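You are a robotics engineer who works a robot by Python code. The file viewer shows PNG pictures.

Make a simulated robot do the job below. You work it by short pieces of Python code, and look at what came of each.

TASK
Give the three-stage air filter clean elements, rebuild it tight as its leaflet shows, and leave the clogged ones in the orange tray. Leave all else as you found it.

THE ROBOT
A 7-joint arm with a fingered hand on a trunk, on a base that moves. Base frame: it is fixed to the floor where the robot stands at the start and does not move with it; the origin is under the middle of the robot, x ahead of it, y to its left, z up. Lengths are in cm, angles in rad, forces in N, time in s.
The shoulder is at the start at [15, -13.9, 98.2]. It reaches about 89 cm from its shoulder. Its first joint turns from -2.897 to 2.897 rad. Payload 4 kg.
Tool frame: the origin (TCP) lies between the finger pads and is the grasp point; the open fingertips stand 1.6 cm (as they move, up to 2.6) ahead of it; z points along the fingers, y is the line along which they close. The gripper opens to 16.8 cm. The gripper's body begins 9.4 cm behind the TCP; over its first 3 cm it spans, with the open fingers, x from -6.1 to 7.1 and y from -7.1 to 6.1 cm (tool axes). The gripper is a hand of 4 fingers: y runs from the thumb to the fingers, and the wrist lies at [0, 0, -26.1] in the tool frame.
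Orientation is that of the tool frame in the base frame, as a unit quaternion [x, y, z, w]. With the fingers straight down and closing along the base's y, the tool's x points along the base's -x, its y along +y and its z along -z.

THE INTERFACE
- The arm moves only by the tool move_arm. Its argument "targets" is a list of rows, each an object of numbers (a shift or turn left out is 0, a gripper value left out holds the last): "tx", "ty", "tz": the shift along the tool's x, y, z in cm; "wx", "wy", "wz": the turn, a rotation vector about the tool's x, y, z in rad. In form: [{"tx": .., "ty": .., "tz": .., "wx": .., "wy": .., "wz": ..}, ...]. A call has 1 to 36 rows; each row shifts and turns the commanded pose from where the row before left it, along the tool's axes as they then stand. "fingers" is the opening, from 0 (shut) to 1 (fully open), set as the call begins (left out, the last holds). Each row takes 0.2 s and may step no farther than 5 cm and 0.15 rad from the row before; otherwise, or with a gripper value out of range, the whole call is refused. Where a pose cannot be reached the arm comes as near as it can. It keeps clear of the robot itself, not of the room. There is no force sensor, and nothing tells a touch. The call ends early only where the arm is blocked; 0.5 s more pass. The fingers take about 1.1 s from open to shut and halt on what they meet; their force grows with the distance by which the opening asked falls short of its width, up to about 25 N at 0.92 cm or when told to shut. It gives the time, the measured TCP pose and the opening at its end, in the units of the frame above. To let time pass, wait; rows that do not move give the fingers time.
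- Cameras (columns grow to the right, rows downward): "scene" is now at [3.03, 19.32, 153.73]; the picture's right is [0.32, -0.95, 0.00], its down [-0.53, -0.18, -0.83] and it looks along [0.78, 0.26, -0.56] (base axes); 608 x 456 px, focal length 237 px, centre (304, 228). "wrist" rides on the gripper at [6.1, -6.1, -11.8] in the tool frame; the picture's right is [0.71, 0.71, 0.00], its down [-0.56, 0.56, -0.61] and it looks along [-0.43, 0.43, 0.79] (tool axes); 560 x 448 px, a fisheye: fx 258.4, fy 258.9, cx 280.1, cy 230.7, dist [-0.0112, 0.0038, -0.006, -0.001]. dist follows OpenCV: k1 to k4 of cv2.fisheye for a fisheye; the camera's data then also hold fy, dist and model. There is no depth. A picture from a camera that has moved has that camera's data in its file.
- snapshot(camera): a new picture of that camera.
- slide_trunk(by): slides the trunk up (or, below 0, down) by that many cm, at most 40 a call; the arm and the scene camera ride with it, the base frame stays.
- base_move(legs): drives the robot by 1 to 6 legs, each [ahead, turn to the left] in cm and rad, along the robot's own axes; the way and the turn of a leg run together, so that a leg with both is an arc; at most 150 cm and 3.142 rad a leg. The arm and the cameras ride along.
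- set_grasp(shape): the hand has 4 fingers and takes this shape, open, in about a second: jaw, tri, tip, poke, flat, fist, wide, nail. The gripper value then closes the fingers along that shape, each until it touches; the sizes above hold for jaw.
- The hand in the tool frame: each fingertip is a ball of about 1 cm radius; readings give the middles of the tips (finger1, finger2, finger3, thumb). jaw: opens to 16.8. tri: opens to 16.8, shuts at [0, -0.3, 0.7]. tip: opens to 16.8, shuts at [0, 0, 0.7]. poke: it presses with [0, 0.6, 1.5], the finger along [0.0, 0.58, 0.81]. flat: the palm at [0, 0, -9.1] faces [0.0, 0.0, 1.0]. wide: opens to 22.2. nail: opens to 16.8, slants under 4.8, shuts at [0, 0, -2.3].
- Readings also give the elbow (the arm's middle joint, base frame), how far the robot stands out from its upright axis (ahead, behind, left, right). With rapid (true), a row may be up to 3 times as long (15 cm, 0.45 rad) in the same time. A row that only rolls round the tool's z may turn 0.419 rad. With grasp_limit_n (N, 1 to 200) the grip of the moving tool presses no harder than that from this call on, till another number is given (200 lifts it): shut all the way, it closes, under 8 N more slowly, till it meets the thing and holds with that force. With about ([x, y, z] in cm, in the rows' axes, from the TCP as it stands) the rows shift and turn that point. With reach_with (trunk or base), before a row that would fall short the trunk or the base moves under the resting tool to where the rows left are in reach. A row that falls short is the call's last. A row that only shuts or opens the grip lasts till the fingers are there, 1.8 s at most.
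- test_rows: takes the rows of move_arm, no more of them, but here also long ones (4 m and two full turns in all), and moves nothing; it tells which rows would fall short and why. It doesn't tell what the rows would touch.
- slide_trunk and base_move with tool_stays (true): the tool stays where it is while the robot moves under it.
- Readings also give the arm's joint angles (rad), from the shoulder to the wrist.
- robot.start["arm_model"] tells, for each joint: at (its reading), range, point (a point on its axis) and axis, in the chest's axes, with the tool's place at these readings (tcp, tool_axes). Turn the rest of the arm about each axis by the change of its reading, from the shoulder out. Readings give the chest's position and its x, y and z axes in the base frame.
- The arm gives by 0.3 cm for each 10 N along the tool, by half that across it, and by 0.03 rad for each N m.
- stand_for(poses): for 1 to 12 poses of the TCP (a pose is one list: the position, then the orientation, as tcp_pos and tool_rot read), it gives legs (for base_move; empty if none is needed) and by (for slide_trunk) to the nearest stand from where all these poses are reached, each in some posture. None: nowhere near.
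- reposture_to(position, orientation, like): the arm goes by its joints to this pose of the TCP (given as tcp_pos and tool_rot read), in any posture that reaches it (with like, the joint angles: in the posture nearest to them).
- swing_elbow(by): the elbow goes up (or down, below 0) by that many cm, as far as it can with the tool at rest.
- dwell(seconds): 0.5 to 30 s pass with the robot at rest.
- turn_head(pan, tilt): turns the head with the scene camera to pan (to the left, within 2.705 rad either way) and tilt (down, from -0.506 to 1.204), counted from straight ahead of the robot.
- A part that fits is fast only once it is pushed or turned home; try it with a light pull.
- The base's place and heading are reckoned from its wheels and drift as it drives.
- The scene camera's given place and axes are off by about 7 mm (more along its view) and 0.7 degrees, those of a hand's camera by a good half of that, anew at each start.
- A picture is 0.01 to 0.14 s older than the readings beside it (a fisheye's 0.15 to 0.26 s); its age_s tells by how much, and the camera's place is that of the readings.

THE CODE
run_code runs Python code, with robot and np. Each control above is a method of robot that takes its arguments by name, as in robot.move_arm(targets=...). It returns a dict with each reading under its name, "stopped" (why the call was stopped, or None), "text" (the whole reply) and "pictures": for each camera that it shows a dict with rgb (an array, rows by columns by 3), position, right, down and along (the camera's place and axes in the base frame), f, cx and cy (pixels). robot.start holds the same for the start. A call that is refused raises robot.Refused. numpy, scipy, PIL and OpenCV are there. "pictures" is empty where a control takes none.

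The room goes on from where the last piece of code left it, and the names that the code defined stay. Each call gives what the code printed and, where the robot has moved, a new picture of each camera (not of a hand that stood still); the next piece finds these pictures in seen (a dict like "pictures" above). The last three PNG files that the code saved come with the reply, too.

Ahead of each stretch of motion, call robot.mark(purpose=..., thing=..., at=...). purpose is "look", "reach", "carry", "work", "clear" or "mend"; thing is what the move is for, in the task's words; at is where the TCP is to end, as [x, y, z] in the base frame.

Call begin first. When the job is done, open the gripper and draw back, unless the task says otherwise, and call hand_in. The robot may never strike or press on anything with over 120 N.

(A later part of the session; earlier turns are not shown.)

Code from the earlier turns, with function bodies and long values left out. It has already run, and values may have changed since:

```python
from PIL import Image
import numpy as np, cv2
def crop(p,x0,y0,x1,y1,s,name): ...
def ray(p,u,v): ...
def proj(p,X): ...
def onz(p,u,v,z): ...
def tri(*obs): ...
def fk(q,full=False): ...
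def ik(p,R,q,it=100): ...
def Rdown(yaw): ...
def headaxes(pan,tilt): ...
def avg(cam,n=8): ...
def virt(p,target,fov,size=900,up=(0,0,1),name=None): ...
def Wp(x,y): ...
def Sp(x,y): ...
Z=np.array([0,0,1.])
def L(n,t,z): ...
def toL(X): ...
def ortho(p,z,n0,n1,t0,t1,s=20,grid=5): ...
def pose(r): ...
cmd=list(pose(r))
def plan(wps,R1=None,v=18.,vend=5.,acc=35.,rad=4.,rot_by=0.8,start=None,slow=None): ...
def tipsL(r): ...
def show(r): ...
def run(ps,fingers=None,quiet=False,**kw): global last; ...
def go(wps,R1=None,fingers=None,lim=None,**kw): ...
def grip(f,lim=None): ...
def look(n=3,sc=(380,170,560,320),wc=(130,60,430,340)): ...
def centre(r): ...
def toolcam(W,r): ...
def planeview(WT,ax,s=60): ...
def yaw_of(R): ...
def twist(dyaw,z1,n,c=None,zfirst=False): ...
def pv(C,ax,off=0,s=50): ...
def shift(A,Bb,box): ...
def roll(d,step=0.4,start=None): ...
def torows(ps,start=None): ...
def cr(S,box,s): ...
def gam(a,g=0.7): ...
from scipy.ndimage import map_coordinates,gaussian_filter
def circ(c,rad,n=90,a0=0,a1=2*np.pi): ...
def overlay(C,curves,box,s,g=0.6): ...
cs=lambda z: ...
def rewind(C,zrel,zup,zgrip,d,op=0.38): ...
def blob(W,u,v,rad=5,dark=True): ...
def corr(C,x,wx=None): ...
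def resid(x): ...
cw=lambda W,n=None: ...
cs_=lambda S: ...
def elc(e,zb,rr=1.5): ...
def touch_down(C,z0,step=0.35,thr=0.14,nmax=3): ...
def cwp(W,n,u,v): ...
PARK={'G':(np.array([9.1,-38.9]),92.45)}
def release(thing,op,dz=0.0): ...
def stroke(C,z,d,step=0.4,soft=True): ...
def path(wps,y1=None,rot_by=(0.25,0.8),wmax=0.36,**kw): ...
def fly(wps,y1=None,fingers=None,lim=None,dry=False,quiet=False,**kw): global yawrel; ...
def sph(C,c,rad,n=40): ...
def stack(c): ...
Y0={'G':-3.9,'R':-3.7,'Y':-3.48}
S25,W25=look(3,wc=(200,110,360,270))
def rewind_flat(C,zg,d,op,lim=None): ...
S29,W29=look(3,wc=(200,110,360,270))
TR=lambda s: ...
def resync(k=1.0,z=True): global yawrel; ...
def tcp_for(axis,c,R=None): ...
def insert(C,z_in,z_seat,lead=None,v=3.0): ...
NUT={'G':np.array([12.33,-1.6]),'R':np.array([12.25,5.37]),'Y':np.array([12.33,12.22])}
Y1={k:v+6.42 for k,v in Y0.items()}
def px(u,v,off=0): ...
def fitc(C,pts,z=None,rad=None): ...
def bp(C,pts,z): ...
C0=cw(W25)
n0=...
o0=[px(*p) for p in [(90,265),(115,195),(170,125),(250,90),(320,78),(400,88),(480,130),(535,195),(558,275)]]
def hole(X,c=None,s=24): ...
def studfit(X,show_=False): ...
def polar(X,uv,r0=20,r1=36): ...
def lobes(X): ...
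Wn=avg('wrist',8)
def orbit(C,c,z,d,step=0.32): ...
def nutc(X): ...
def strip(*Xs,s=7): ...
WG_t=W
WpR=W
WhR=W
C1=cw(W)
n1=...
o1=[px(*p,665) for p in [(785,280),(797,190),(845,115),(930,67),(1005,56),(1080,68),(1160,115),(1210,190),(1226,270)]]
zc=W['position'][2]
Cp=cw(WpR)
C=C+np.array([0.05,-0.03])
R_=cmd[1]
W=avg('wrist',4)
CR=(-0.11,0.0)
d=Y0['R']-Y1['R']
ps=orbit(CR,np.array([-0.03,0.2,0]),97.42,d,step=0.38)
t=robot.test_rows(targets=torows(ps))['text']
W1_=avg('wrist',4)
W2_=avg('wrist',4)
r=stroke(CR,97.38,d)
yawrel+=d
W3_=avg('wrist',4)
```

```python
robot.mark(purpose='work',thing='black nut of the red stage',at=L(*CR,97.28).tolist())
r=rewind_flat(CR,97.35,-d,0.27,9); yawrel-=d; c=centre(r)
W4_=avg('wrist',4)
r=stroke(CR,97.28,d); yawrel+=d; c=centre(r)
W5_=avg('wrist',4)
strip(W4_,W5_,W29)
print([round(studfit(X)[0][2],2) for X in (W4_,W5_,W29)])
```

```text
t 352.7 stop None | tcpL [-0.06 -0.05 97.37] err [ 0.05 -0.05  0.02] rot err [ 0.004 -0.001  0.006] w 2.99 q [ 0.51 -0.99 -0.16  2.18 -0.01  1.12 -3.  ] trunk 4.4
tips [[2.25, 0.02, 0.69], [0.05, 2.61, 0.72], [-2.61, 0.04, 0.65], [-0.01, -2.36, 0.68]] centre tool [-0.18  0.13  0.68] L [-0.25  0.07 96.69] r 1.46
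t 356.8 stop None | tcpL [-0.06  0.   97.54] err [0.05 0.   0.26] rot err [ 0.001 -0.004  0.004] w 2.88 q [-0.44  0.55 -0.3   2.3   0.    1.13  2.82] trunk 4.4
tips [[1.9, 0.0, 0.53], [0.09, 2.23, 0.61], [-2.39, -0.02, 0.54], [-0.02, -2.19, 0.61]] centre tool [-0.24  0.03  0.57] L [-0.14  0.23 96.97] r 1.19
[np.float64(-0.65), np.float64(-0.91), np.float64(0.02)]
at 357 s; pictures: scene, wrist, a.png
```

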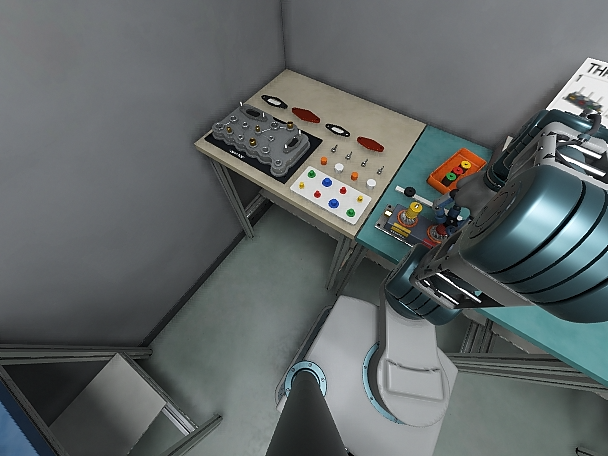

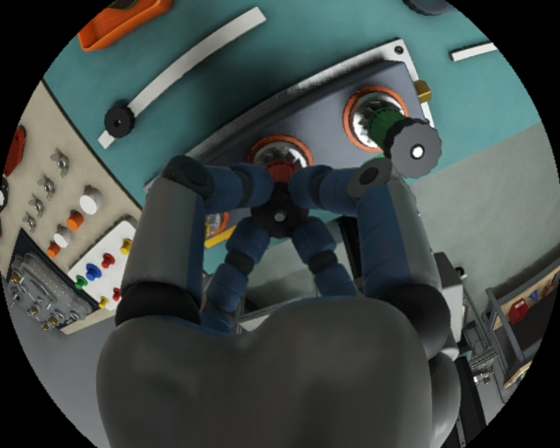

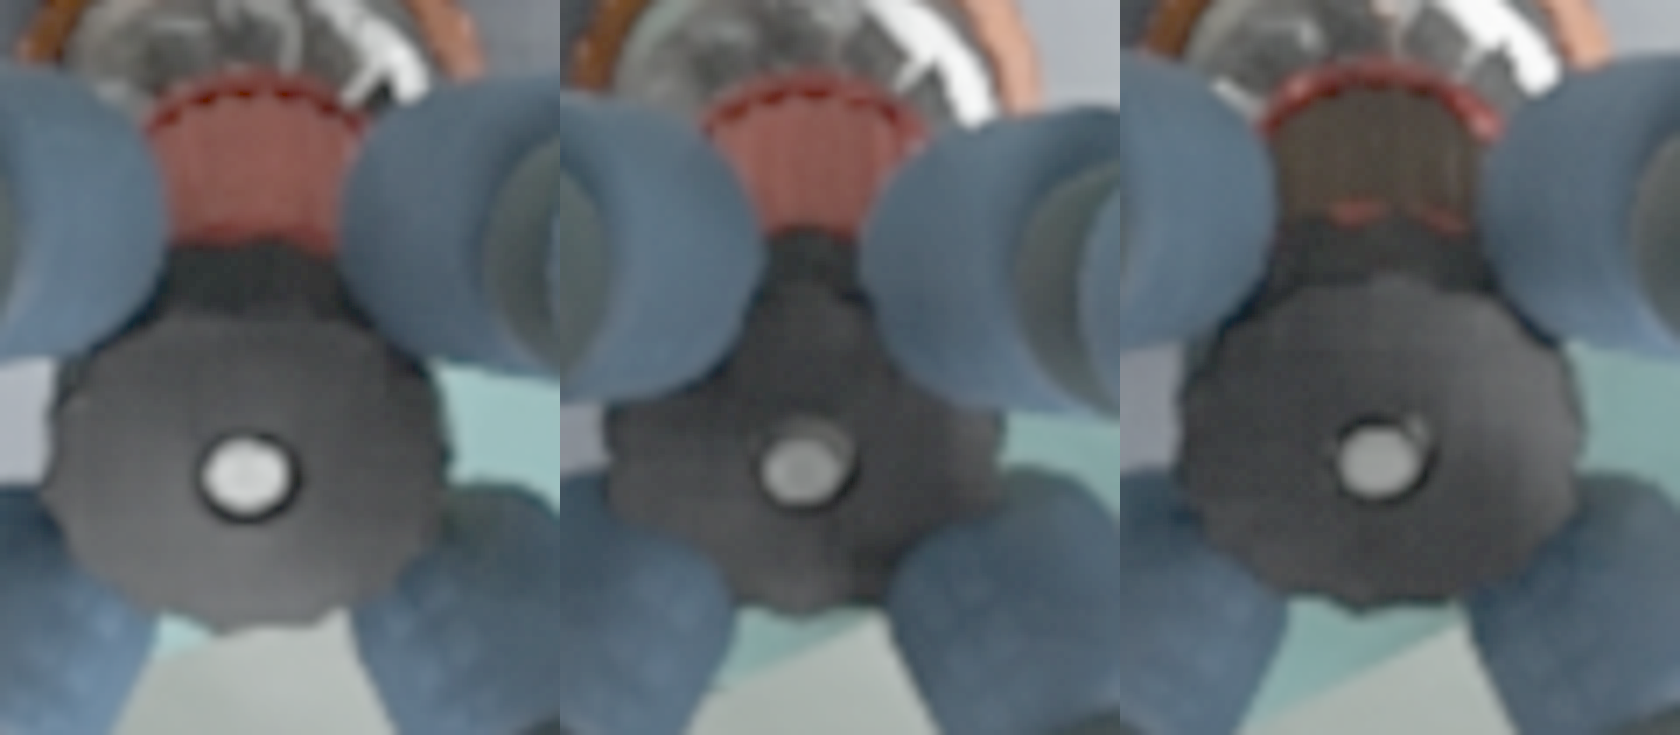

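```python
def phase(X,uv=None):
    """angle (deg, mod 25.7) of the lobes on the nut's far rim, between the far fingers"""
    if uv is None:
        x,e,uv=studfit(X); uv=(uv[0],uv[1]-1.0)
    a=np.arange(74,106.1,0.5); rr=np.arange(23,31,0.05)
    U=uv[0]+rr[:,None]*np.cos(np.radians(a)); V=uv[1]+0.82*rr[:,None]*np.sin(np.radians(a))
    g=map_coordinates(X['rgb'].astype(float).mean(2),[V,U],order=3)
    lo,hi=g[:15].mean(0),g[-15:].mean(0); rad=23+0.05*(1-np.clip((g-lo)/(hi-lo),0,1)).sum(0)
    w=np.radians(a)*14; A=np.c_[np.cos(w),np.sin(w),np.ones_like(w),(a-90)/16]
    s=np.linalg.lstsq(A,rad,rcond=None)[0]
    return round(float((np.degrees(np.arctan2(s[1],s[0]))/14-77.15)%25.714+77.15),1),round(float(np.hypot(s[0],s[1])),2)
print([phase(X) for X in (Wn,WG_t,W4_,W5_)])
robot.mark(purpose='work',thing='black nut of the red stage',at=L(*CR,97.3).tolist())
r=rewind_flat(CR,97.35,3.6,0.27,9); yawrel+=3.6; c=centre(r)
W6_=avg('wrist',4)
ps=roll(-2.47,step=0.36); ps.append(ps[-1]); r=run(ps); yawrel-=2.47; c=centre(r)
W7_=avg('wrist',4)
strip(W6_,W7_); print(phase(W6_),phase(W7_))
```

```text
[(92.0, 0.61), (102.2, 0.81), (97.3, 0.74), (92.1, 0.36)]
t 361.4 stop None | tcpL [-0.2   0.08 97.38] err [-0.09  0.08  0.03] rot err [ 0.002 -0.001  0.007] w 3.06 q [ 0.15 -0.45 -0.32  2.33 -0.    1.13 -0.36] trunk 4.4
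tips [[2.58, -0.03, 0.65], [-0.03, 2.55, 0.66], [-2.57, 0.01, 0.58], [0.0, -2.37, 0.82]] centre tool [0.01 0.09 0.68] L [-0.14  0.15 96.7 ] r 1.52
t 363.4 stop None | tcpL [-0.06  0.08 97.28] err [ 0.05  0.08 -0.07] rot err [ 0.001 -0.004  0.015] w 3.21 q [-0.26  0.25 -0.35  2.35  0.    1.14  1.81] trunk 4.4
tips [[2.43, 0.02, 0.62], [-0.03, 2.55, 0.66], [-2.57, 0.01, 0.58], [0.0, -2.37, 0.82]] centre tool [-0.07  0.09  0.67] L [-0.15  0.01 96.61] r 1.48
(99.9, 0.61) (83.3, 0.61)
at 363 s; pictures: scene, wrist, a.png
```

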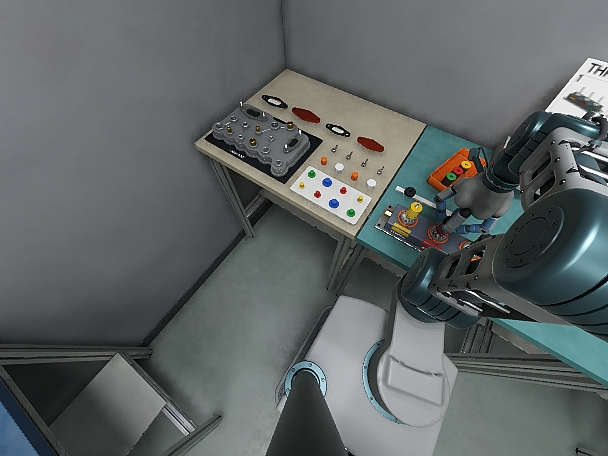

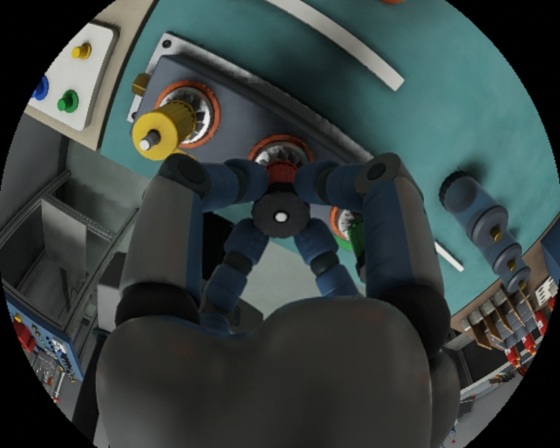

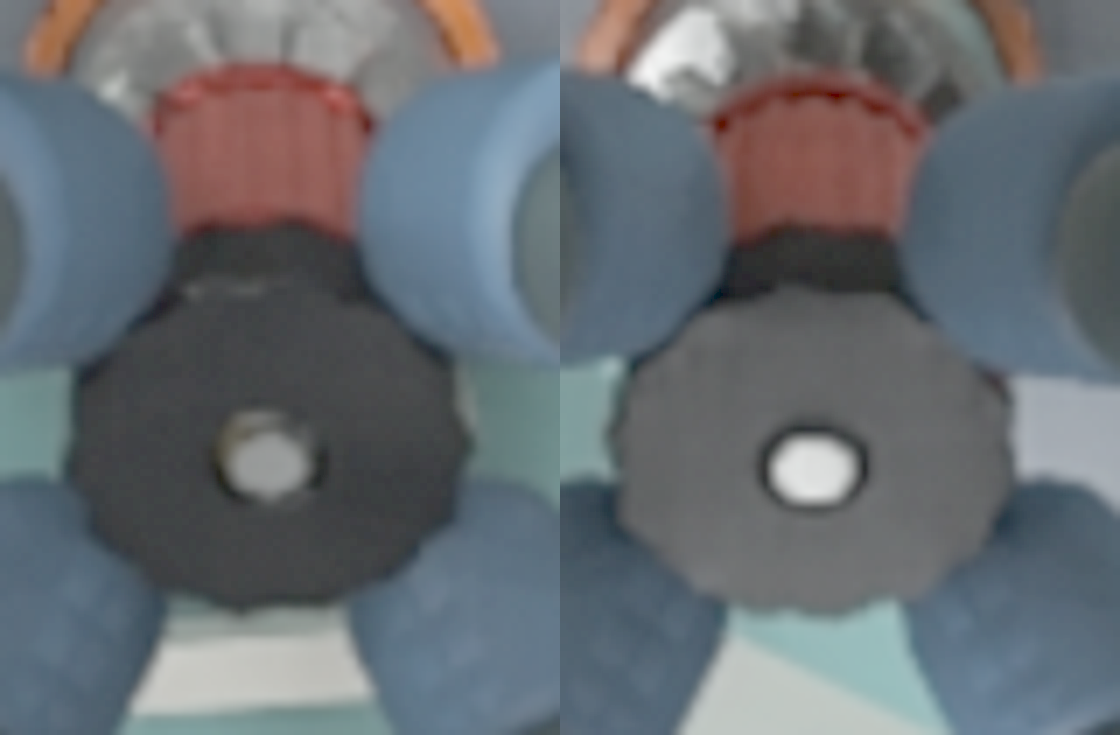

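```python
WR_t=W7_
release('black nut of the red stage',0.28)
robot.mark(purpose='reach',thing='black nut of the yellow stage',at=L(*NUT['Y'],87.0).tolist())
PY=NUT['Y']+np.array([-0.12,0.08])
r=fly([L(*CR,101.5),L(9,7.5,101),L(*PY,95),L(*PY,87.0)],y1=np.pi/2,rad=[2.5,5,4],rot_by=(0.08,0.75),slow=(0,1.5,5),wmax=0.42)
r=grip(0.0,9); cY=centre(r)
WpY=avg('wrist',4); Image.fromarray(np.hstack([gam(cr(X,(235,150,330,270),7),0.5) for X in (WpR,WpY)])).save('a.png')
```

```text
t 369.0 stop None | tcpL [12.22 12.36 87.02] err [0.01 0.06 0.02] rot err [ 0.004 -0.007  0.007] w 4.74 q [ 0.14 -0.64  0.44  1.81  0.    0.88 -1.83] trunk 4.4
t 370.1 stop None | tcpL [12.17 12.54 86.96] err [-0.04  0.24 -0.04] rot err [ 0.004 -0.007  0.007] w 3.02 q [ 0.14 -0.64  0.44  1.81  0.    0.88 -1.83] trunk 4.4
tips [[2.46, 0.01, 0.68], [-0.06, 2.55, 0.62], [-2.42, -0.08, 0.71], [0.04, -2.5, 0.58]] centre tool [0.02 0.03 0.65] L [12.14 12.55 86.31] r 1.48
at 370 s; pictures: scene, wrist, a.png
```

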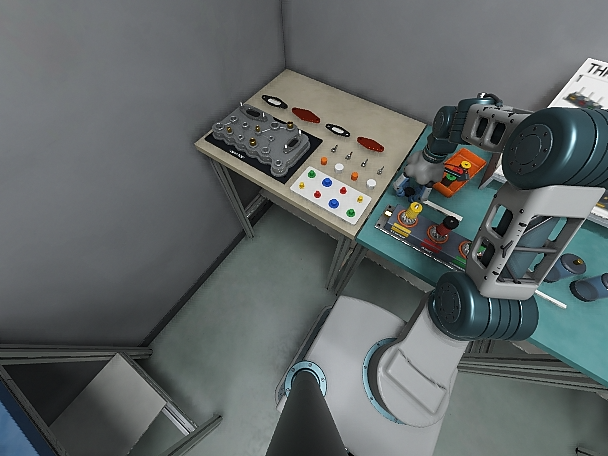

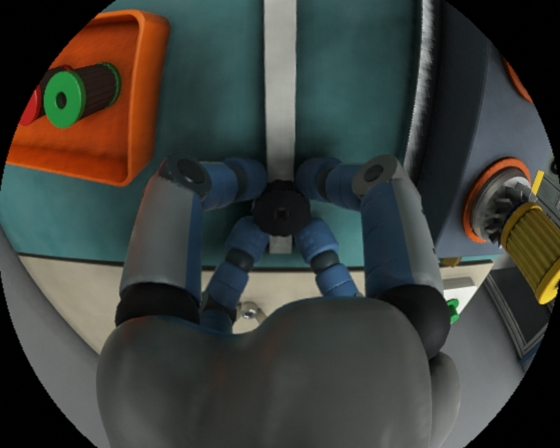

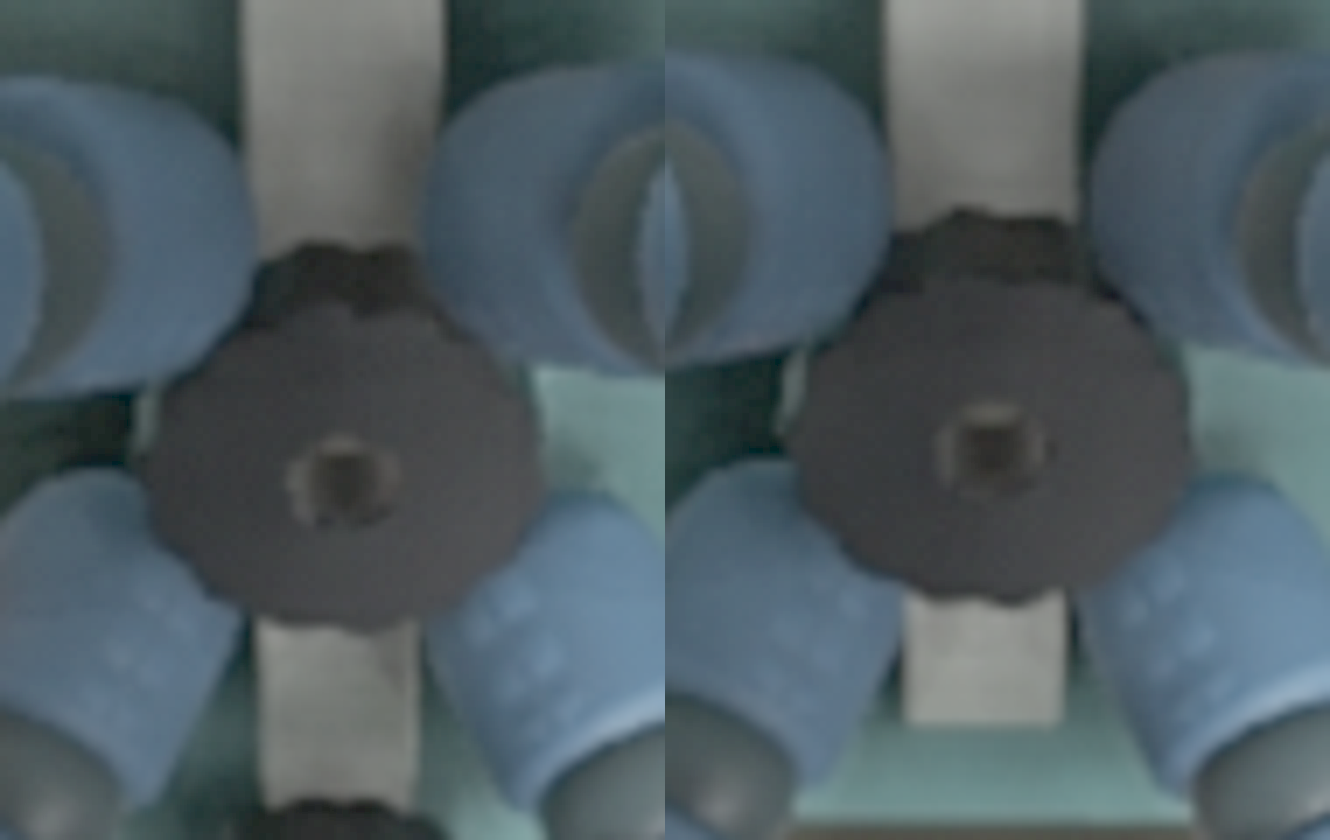

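```python
C=np.array([-0.24,9.05])
robot.mark(purpose='carry',thing='black nut of the yellow stage',at=L(*C,97.5).tolist())
r=fly([L(12.2,12.35,96),L(8,11.2,101.3),L(*C,101.5),L(*C,99.2)],y1=Y1['Y'],rad=[4,4,1.8],rot_by=(0.2,0.8),slow=(1.0,0.8,4),vend=3)
c=centre(r)
W=avg('wrist',6); S=avg('scene',6)
Image.fromarray(np.hstack([gam(cr(X,(235,120,330,255),7),0.5) for X in (WhR,W)])).save('a.png')
```

```text
t 372.6 stop None | tcpL [-0.23  9.14 99.31] err [0.01 0.09 0.11] rot err [-0.004 -0.005  0.003] w 3.03 q [ 0.31 -1.01 -0.09  2.05  0.02  1.18 -3.02] trunk 4.4
tips [[2.46, 0.01, 0.68], [0.02, 2.42, 0.62], [-2.42, -0.08, 0.71], [0.04, -2.5, 0.58]] centre tool [ 0.02 -0.04  0.65] L [-0.18  9.14 98.66] r 1.45
at 373 s; pictures: scene, wrist, a.png
```

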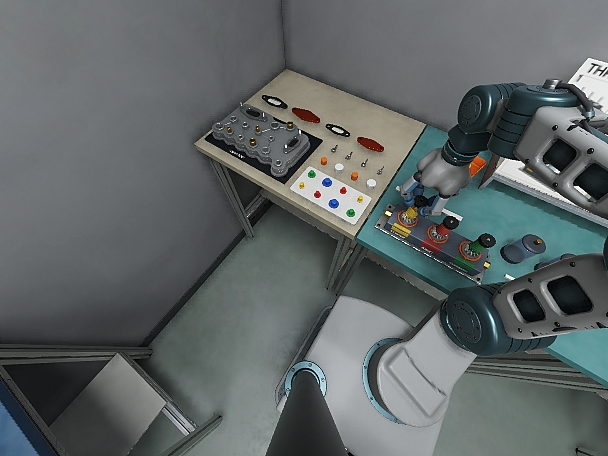

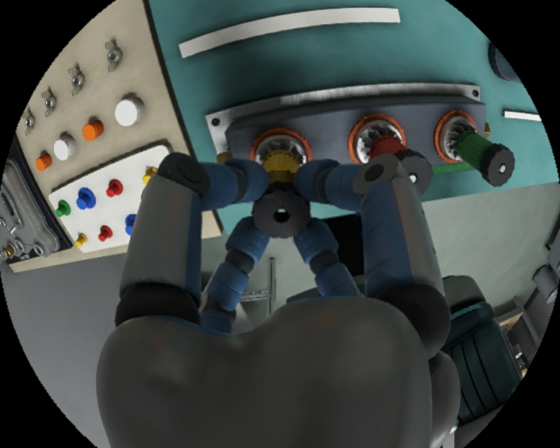

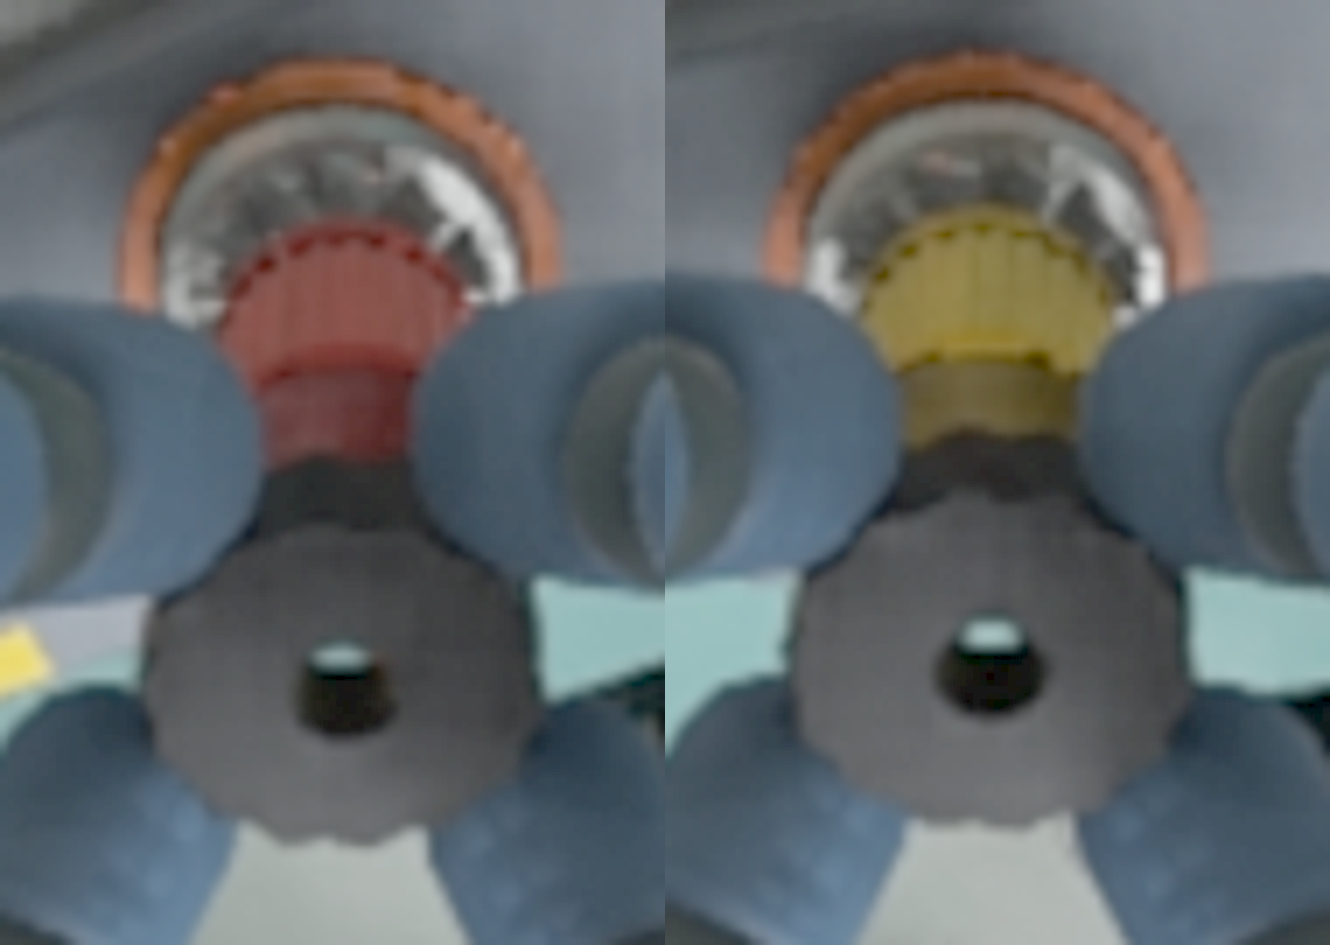

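```python
WhY=W; C1=cw(W)
n1=[px(*p,665) for p in [(788,660),(810,580),(885,520),(985,495),(1095,518),(1170,580),(1195,670),(1165,745),(1085,812),(1020,828),(935,822),(830,755)]]
o1=[px(*p,665) for p in [(764,265),(779,180),(827,108),(910,60),(985,48),(1062,60),(1143,108),(1195,182),(1210,265)]]
for z in (89.2,89.0,88.8): print('ring',z,bp(C1,o1,z))
zc=W['position'][2]
for dz in (12.4,12.5,12.6): print(dz,'nut',bp(C1,n1,zc-dz))
print(toL(WpY['position']),toL(W['position']))
```

```text
ring 89.2 (array([-0.23,  9.06]), np.float64(2.9))
ring 89.0 (array([-0.3 ,  9.07]), np.float64(2.93))
ring 88.8 (array([-0.38,  9.09]), np.float64(2.95))
12.4 nut (array([-0.12,  9.02]), np.float64(1.68))
12.5 nut (array([-0.19,  9.03]), np.float64(1.69))
12.6 nut (array([-0.25,  9.05]), np.float64(1.71))
[12.03  3.68 98.79] [  8.24   7.37 111.27]
at 373 s; pictures: none, as the robot has not moved
```

```python
C=C+np.array([-0.06,0.03]); R_=cmd[1]
r=run([(L(*C,98.85),R_),(L(*C,98.45),R_),(L(*C,98.0),R_)]); c=centre(r)
if r['tcp_pos'][2]-98.0<0.27:
    r=run([(L(*C,97.7),R_),(L(*C,97.4),R_)]); c=centre(r)
W=avg('wrist',4)
Image.fromarray(np.hstack([gam(cr(X,(235,120,330,255),7),0.5) for X in (WhY,W)])).save('a.png')
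```

```text
t 373.7 stop None | tcpL [-0.3   8.88 97.95] err [ 0.   -0.2  -0.05] rot err [-0.004 -0.005  0.003] w 3.03 q [ 0.32 -1.02 -0.08  2.08  0.01  1.14 -3.01] trunk 4.4
tips [[2.46, 0.01, 0.68], [0.02, 2.42, 0.62], [-2.42, -0.08, 0.71], [0.04, -2.5, 0.58]] centre tool [ 0.02 -0.04  0.65] L [-0.25  8.89 97.3 ] r 1.45
t 374.3 stop None | tcpL [-0.27  9.1  97.59] err [0.03 0.02 0.19] rot err [-0.002 -0.006  0.003] w 3.04 q [ 0.32 -1.02 -0.07  2.08  0.01  1.12 -3.01] trunk 4.4
tips [[2.46, 0.01, 0.68], [0.02, 2.42, 0.62], [-2.42, -0.08, 0.71], [0.04, -2.5, 0.58]] centre tool [ 0.02 -0.04  0.65] L [-0.22  9.1  96.94] r 1.45
at 374 s; pictures: scene, wrist, a.png
```

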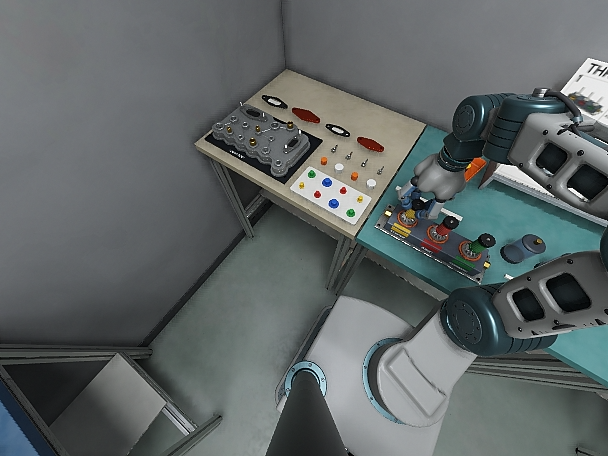

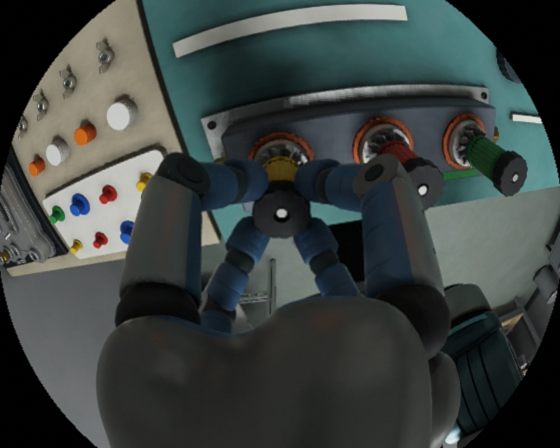

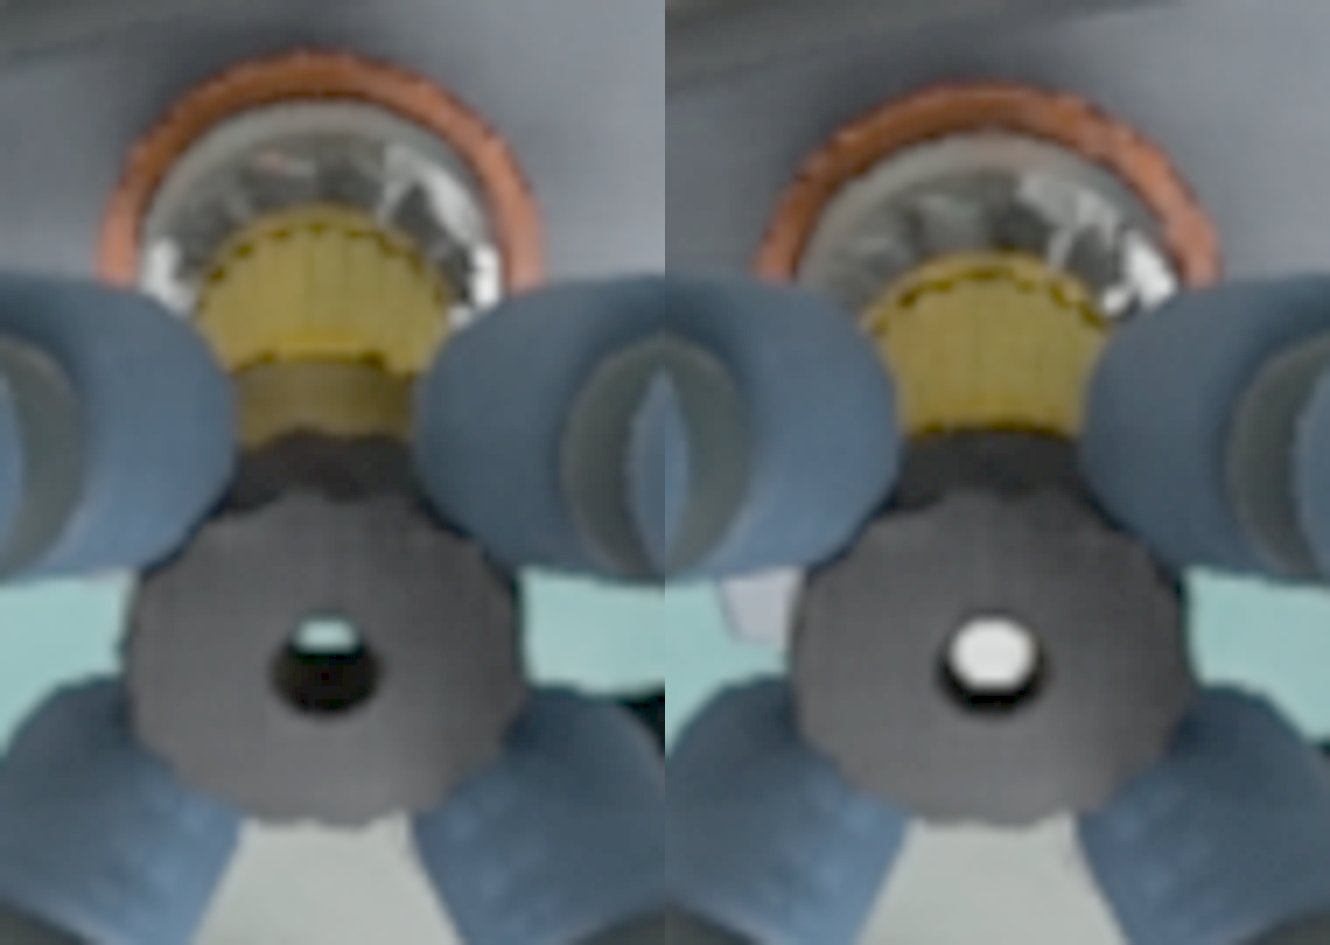

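```python
CY=(-0.25,9.06); d=Y0['Y']-Y1['Y']
robot.mark(purpose='work',thing='black nut of the yellow stage',at=L(*CY,97.35).tolist())
Wy=[]
r=stroke(CY,97.36,d); yawrel+=d; c=centre(r); Wy.append(avg('wrist',4))
for zg,zs in ((97.45,97.38),(97.4,97.35)):
    r=rewind_flat(CY,zg,-d,0.27,9); yawrel-=d; c=centre(r); Wy.append(avg('wrist',4))
    r=stroke(CY,zs,d); yawrel+=d; c=centre(r); Wy.append(avg('wrist',4))
strip(*Wy[1:],s=5)
print([round(studfit(X)[0][2],2) for X in Wy],[phase(X) for X in Wy])
```

```text
t 378.4 stop None | tcpL [-0.23  9.06 97.5 ] err [0.02 0.   0.14] rot err [ 0.004 -0.004  0.003] w 3.05 q [-0.5   0.27 -0.26  2.27 -0.    1.13  2.95] trunk 4.4
tips [[2.46, 0.01, 0.68], [0.02, 2.42, 0.62], [-2.42, -0.08, 0.71], [0.04, -2.5, 0.58]] centre tool [ 0.02 -0.04  0.65] L [-0.19  9.07 96.85] r 1.45
t 384.4 stop None | tcpL [-0.23  9.05 97.46] err [ 0.02 -0.01  0.01] rot err [-0.005 -0.003  0.003] w 3.12 q [ 0.34 -1.04 -0.06  2.07  0.01  1.13 -3.  ] trunk 4.4
tips [[2.56, 0.0, 0.75], [0.01, 2.45, 0.53], [-2.54, 0.01, 0.68], [-0.06, -2.52, 0.72]] centre tool [ 0.01 -0.03  0.67] L [-0.19  9.06 96.79] r 1.52
t 388.9 stop None | tcpL [-0.22  9.01 97.38] err [ 0.03 -0.05  0.  ] rot err [0.    0.    0.009] w 3.06 q [-0.5   0.28 -0.25  2.27 -0.01  1.12  2.94] trunk 4.4
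tips [[2.56, 0.0, 0.75], [-0.02, 2.42, 0.63], [-2.53, -0.03, 0.57], [0.0, -2.38, 0.58]] centre tool [0.02 0.02 0.63] L [-0.24  8.98 96.75] r 1.47
t 395.5 stop None | tcpL [-0.25  8.99 97.33] err [ 0.   -0.07 -0.07] rot err [-0.003 -0.003  0.008] w 2.99 q [ 0.34 -1.05 -0.05  2.07  0.01  1.12 -3.  ] trunk 4.4
tips [[2.63, 0.01, 0.67], [0.01, 2.43, 0.65], [-2.46, 0.08, 0.73], [0.04, -2.47, 0.66]] centre tool [ 0.09 -0.02  0.68] L [-0.19  8.93 96.65] r 1.5
t 399.6 stop None | tcpL [-0.16  9.02 97.62] err [ 0.09 -0.04  0.27] rot err [ 0.004 -0.001  0.004] w 3.07 q [-0.49  0.26 -0.26  2.26 -0.    1.13  2.96] trunk 4.4
tips [[2.08, 0.05, 0.64], [0.02, 2.09, 0.54], [-2.07, -0.03, 0.48], [-0.08, -2.19, 0.5]] centre tool [ 0.01 -0.05  0.54] L [-0.11  9.04 97.08] r 1.11
[np.float64(-1.91), np.float64(-1.61), np.float64(-0.63), np.float64(-0.69), np.float64(0.26)] [(81.7, 0.31), (89.8, 0.28), (88.9, 0.5), (98.1, 0.43), (82.5, 0.8)]
at 400 s; pictures: scene, wrist, a.png
```

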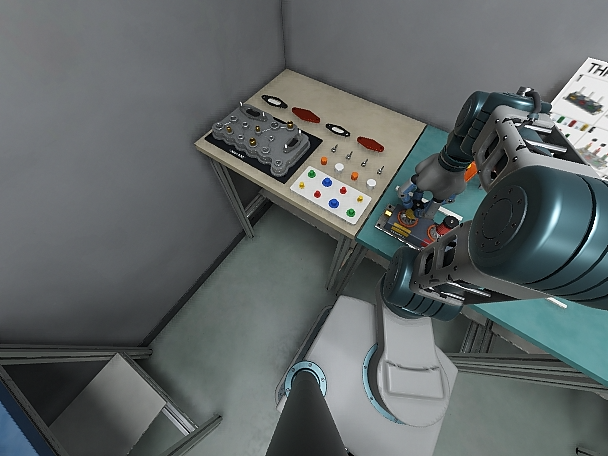

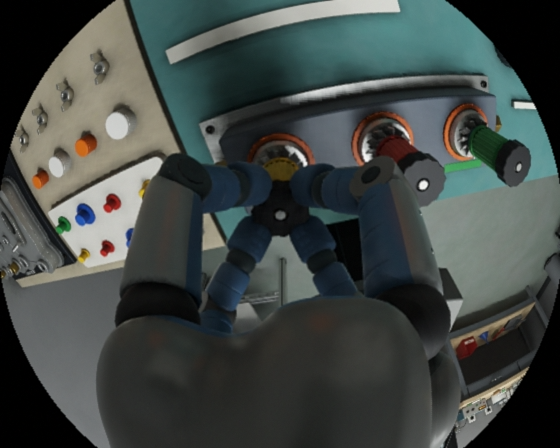

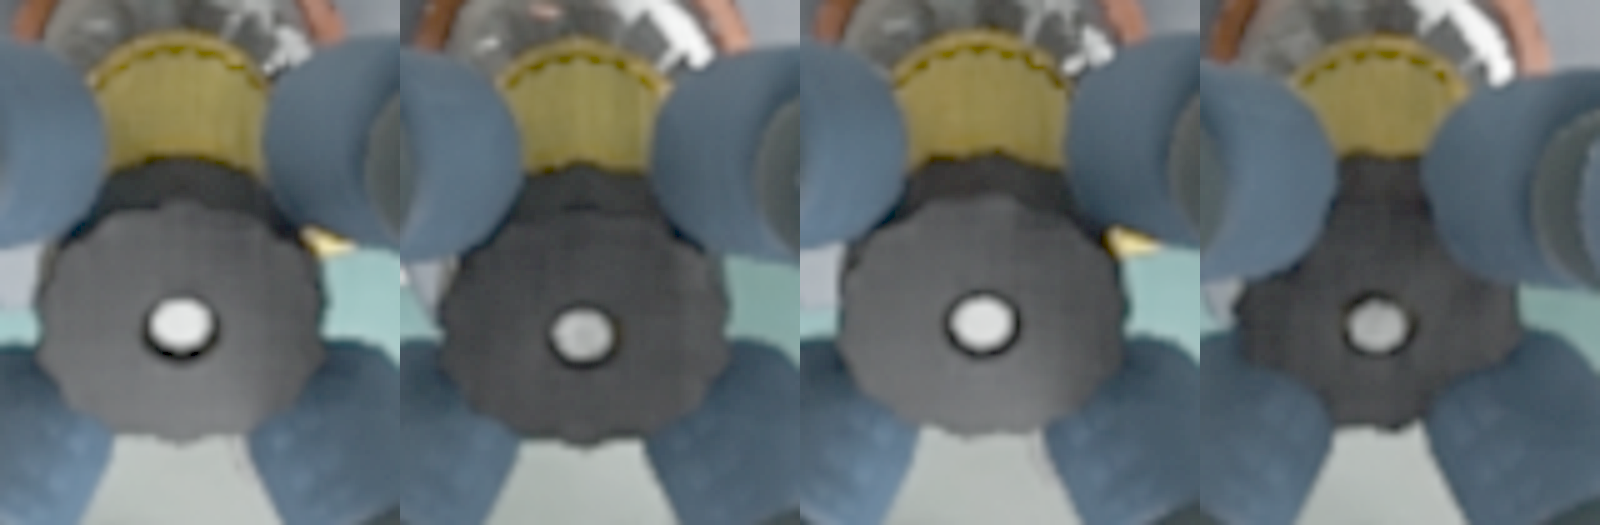

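```python
robot.mark(purpose='work',thing='black nut of the yellow stage',at=L(*CY,97.35).tolist())
r=rewind_flat(CY,97.35,2.8,0.27,9); yawrel+=2.8; c=centre(r)
Wy6=avg('wrist',5); y6=yawrel
ps=roll(-0.67,step=0.23); ps.append(ps[-1]); r=run(ps); yawrel-=0.67; c=centre(r)
Wy7=avg('wrist',5)
strip(Wy6,Wy7); print(phase(Wy6),phase(Wy7))
```

```text
t 403.9 stop None | tcpL [-0.26  9.03 97.26] err [-0.01 -0.03 -0.09] rot err [-0.001 -0.008  0.009] w 3.37 q [-0.08 -0.43 -0.24  2.25  0.01  1.12  0.42] trunk 4.4
tips [[2.6, 0.0, 0.62], [0.02, 2.41, 0.56], [-2.44, -0.01, 0.52], [0.02, -2.51, 0.65]] centre tool [ 0.08 -0.05  0.59] L [-0.31  9.1  96.67] r 1.49
t 405.2 stop None | tcpL [-0.29  9.04 97.27] err [-0.04 -0.02 -0.08] rot err [-0.001 -0.004  0.014] w 3.32 q [-0.18 -0.26 -0.26  2.27  0.    1.12  1.02] trunk 4.4
tips [[2.42, -0.03, 0.55], [0.02, 2.41, 0.56], [-2.46, -0.03, 0.71], [-0.03, -2.35, 0.55]] centre tool [-0.02  0.03  0.59] L [-0.27  9.01 96.68] r 1.41
(83.9, 0.67) (83.5, 0.61)
at 405 s; pictures: scene, wrist, a.png
```

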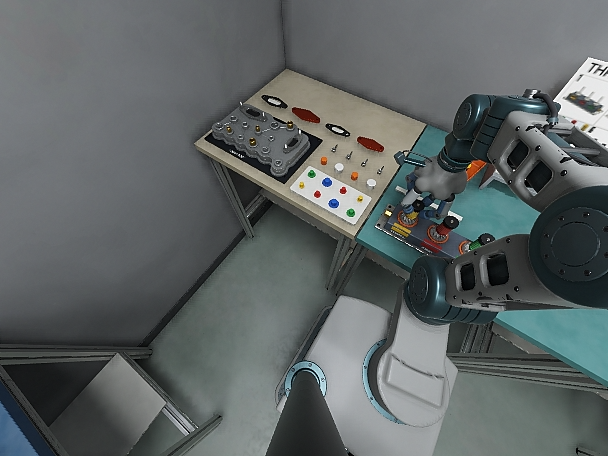

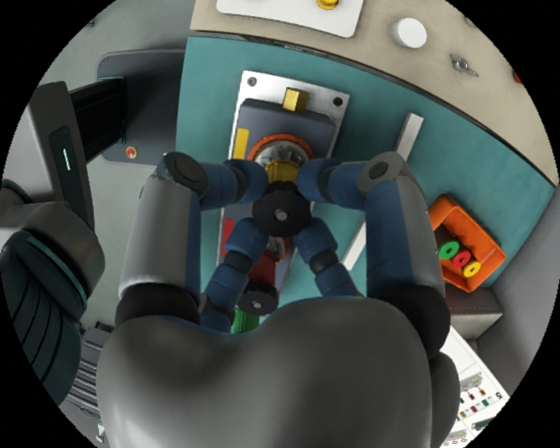

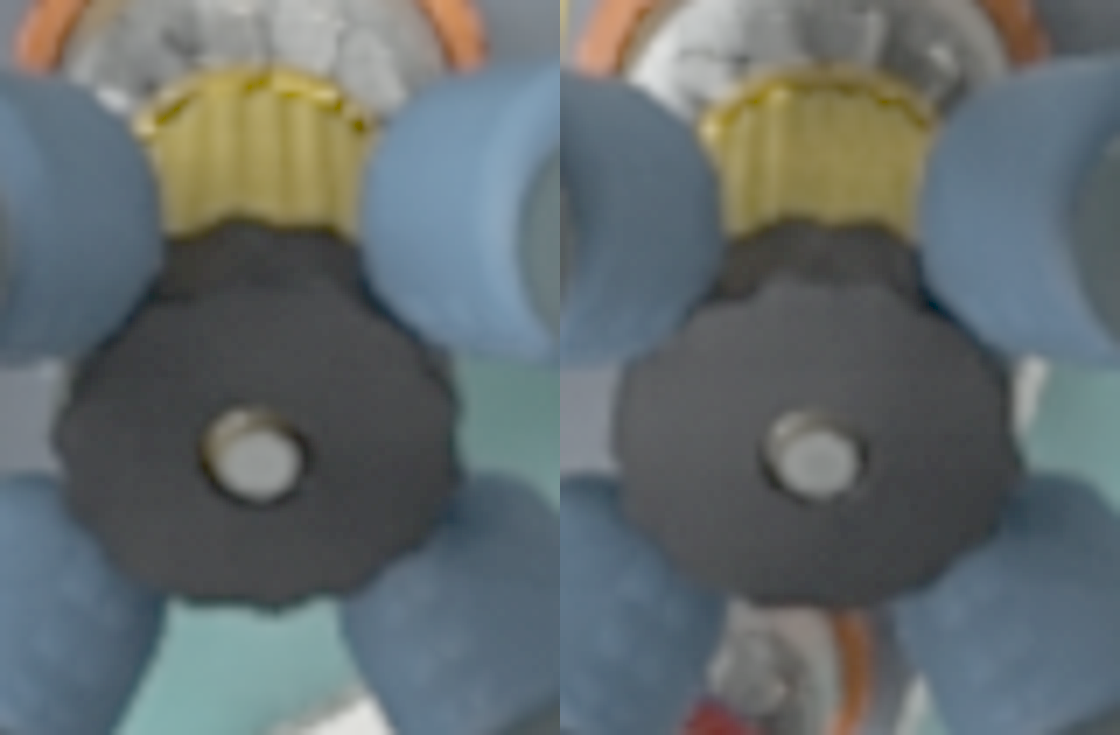

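```python
def unwrap(X,uv,ztool=0.9):
    """rim of the nut, unwrapped in its own plane"""
    Cx=cw(X); z=X['position'][2]-12.55; c=onz(Cx,*uv,z)
    a=np.radians(np.arange(0,360,0.25)); rr=np.arange(1.35,2.05,0.005)
    rt=np.array([Cx['right'][0],Cx['right'][1],0]); rt/=np.linalg.norm(rt); dn=np.cross(rt,Z)
    P=c+rr[:,None,None]*(np.cos(a)[:,None]*rt+np.sin(a)[:,None]*dn)
    U=proj(Cx,P.reshape(-1,3)).reshape(len(rr),len(a),2)
    im=np.stack([map_coordinates(X['rgb'][...,k].astype(float),[U[...,1],U[...,0]],order=3) for k in range(3)],-1).clip(0,255).astype(np.uint8)
    im=gam(im,0.4).copy()
    for x in range(0,1440,120): im[:8,x:x+2]=255
    return im
def ctr(X):
    x,e,uv=studfit(X); return (uv[0],uv[1]-0.8)
Image.fromarray(np.vstack([unwrap(X,ctr(X)) for X in (Wy6,Wy7,W6_,W7_,Wy[3],Wy[4])])).save('a.png')
```

```text
at 405 s; pictures: a.png
```

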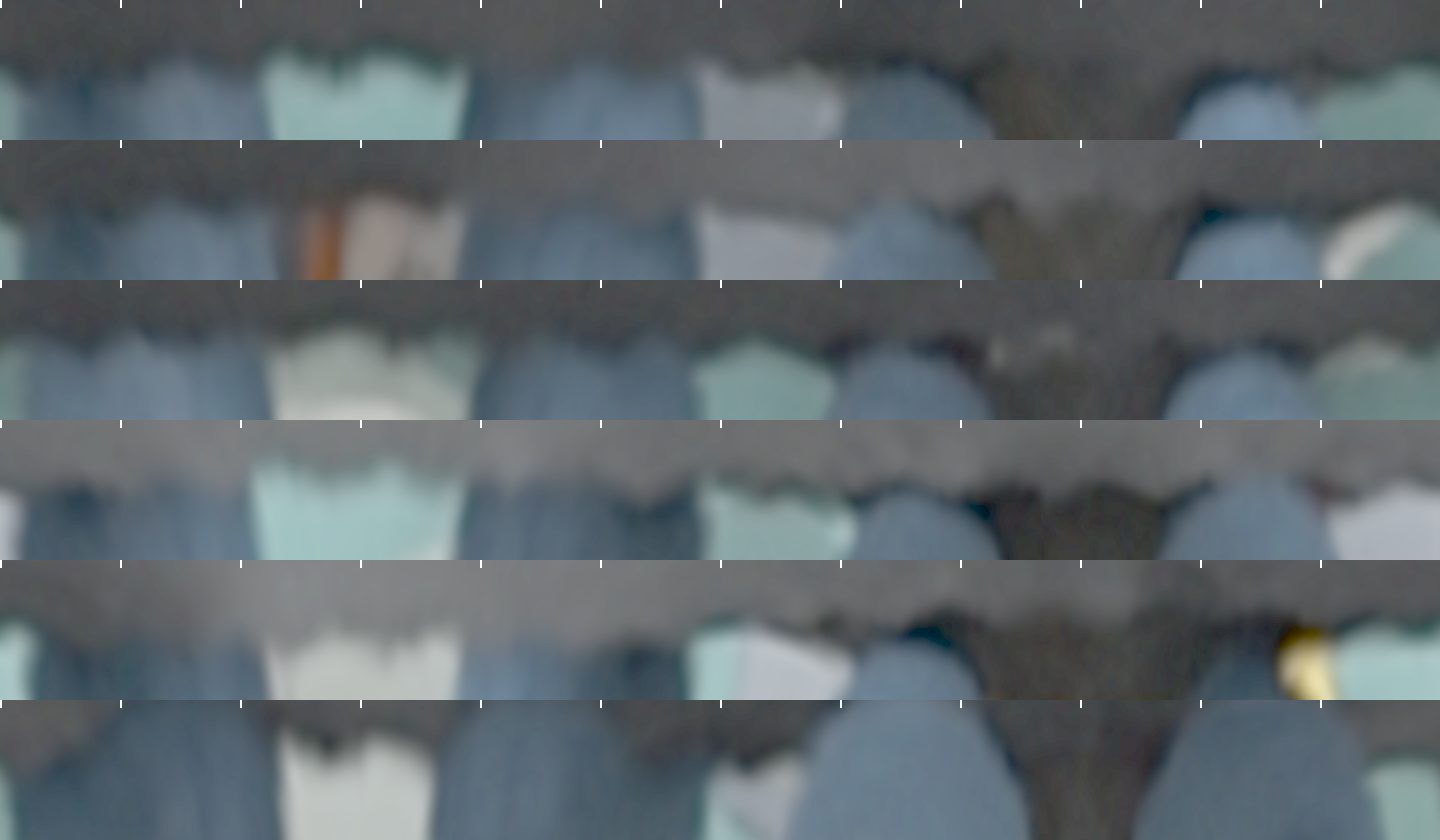

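```python
ps=roll(-1.57,step=0.32); ps.append(ps[-1]); r=run(ps); yawrel-=1.57; c=centre(r)
Wy8=avg('wrist',5)
strip(Wy6,Wy7,Wy8); print(phase(Wy8))
Image.fromarray(np.vstack([unwrap(X,ctr(X)) for X in (Wy6,Wy7,Wy8)])).save('b.png')
```

```text
t 407.0 stop None | tcpL [-0.35  9.09 97.42] err [-0.1   0.03  0.07] rot err [ 0.001 -0.007  0.015] w 3.27 q [-0.42  0.14 -0.27  2.28  0.    1.12  2.43] trunk 4.4
tips [[2.27, 0.0, 0.53], [-0.03, 2.15, 0.48], [-2.04, 0.03, 0.46], [0.0, -2.34, 0.5]] centre tool [ 0.11 -0.1   0.49] L [-0.2   9.11 96.93] r 1.2
(94.7, 0.82)
at 407 s; pictures: scene, wrist, a.png, b.png
```

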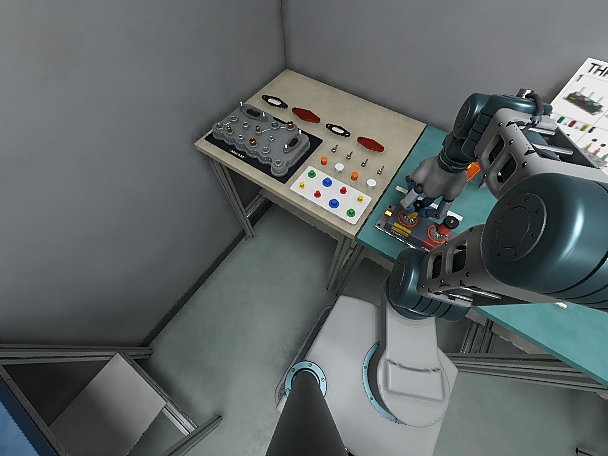

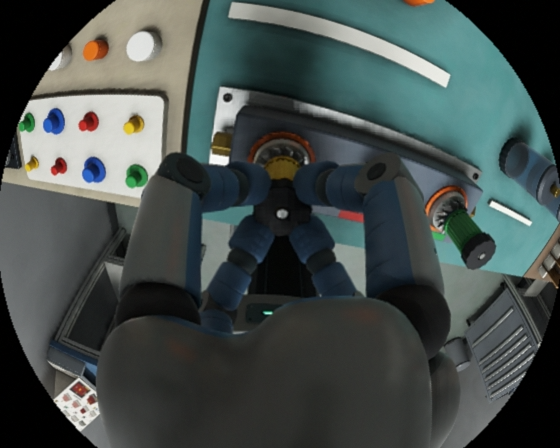

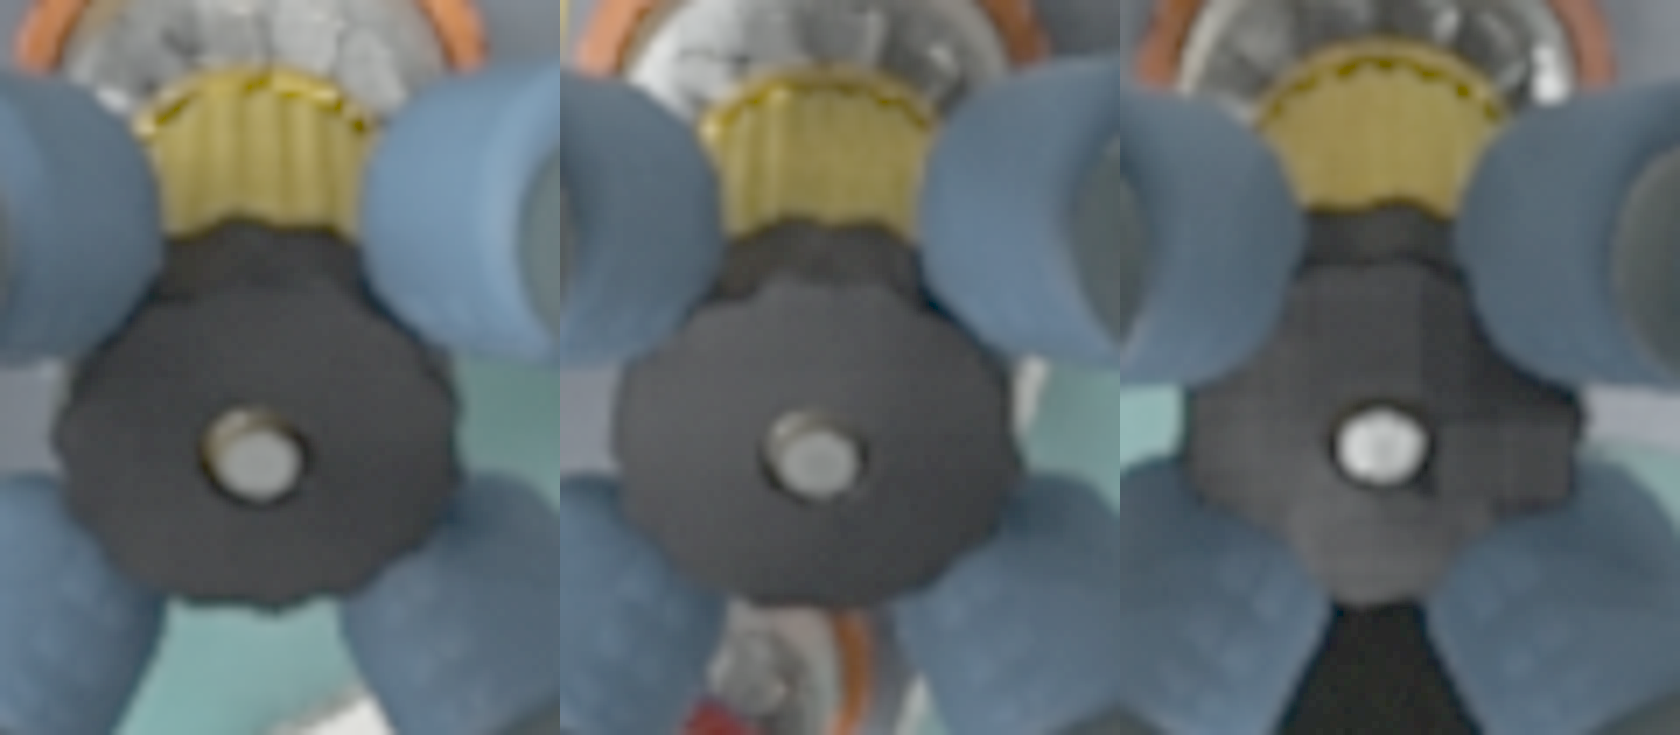

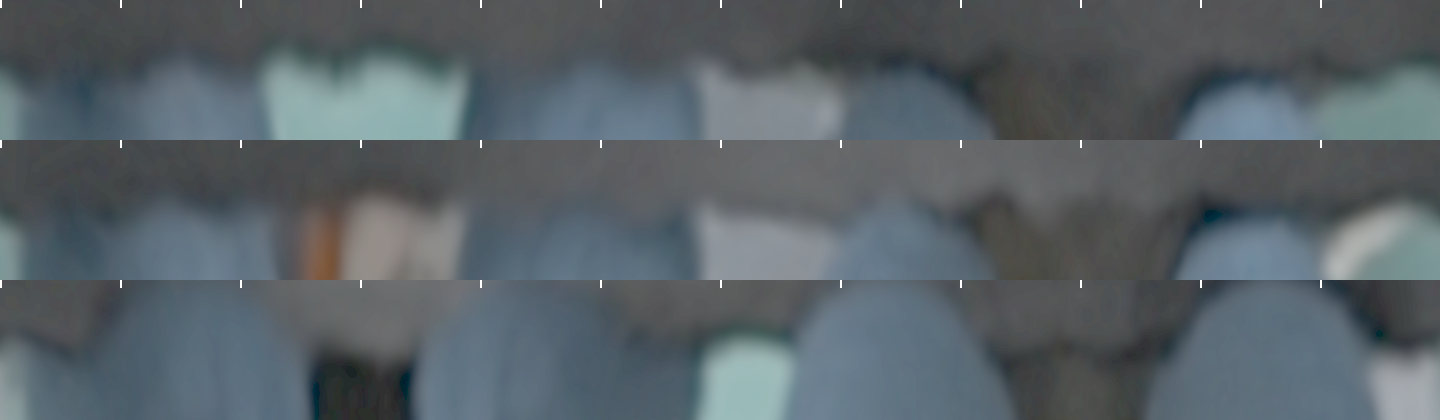

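```python
ims=[]
for nme in ['W%d'%i for i in range(3,19)]:
    X=globals()[nme]; im=gam(cr(X,(180,100,380,300),2),0.7).copy(); cv2.putText(im,nme+' %.2f'%(X['position'][2]-11.8),(3,18),0,0.6,(255,255,0),2); ims.append(im)
Image.fromarray(np.vstack([np.hstack(ims[i:i+4]) for i in (0,4,8,12)])).save('a.png')
print(PARK,yawrel)
```

```text
{'G': (array([  9.1, -38.9]), 92.45), 'R': (array([  9., -30.]), 92.25), 'Y': (array([  8.93, -21.03]), np.float64(92.23))} -2.92
at 407 s; pictures: a.png
```

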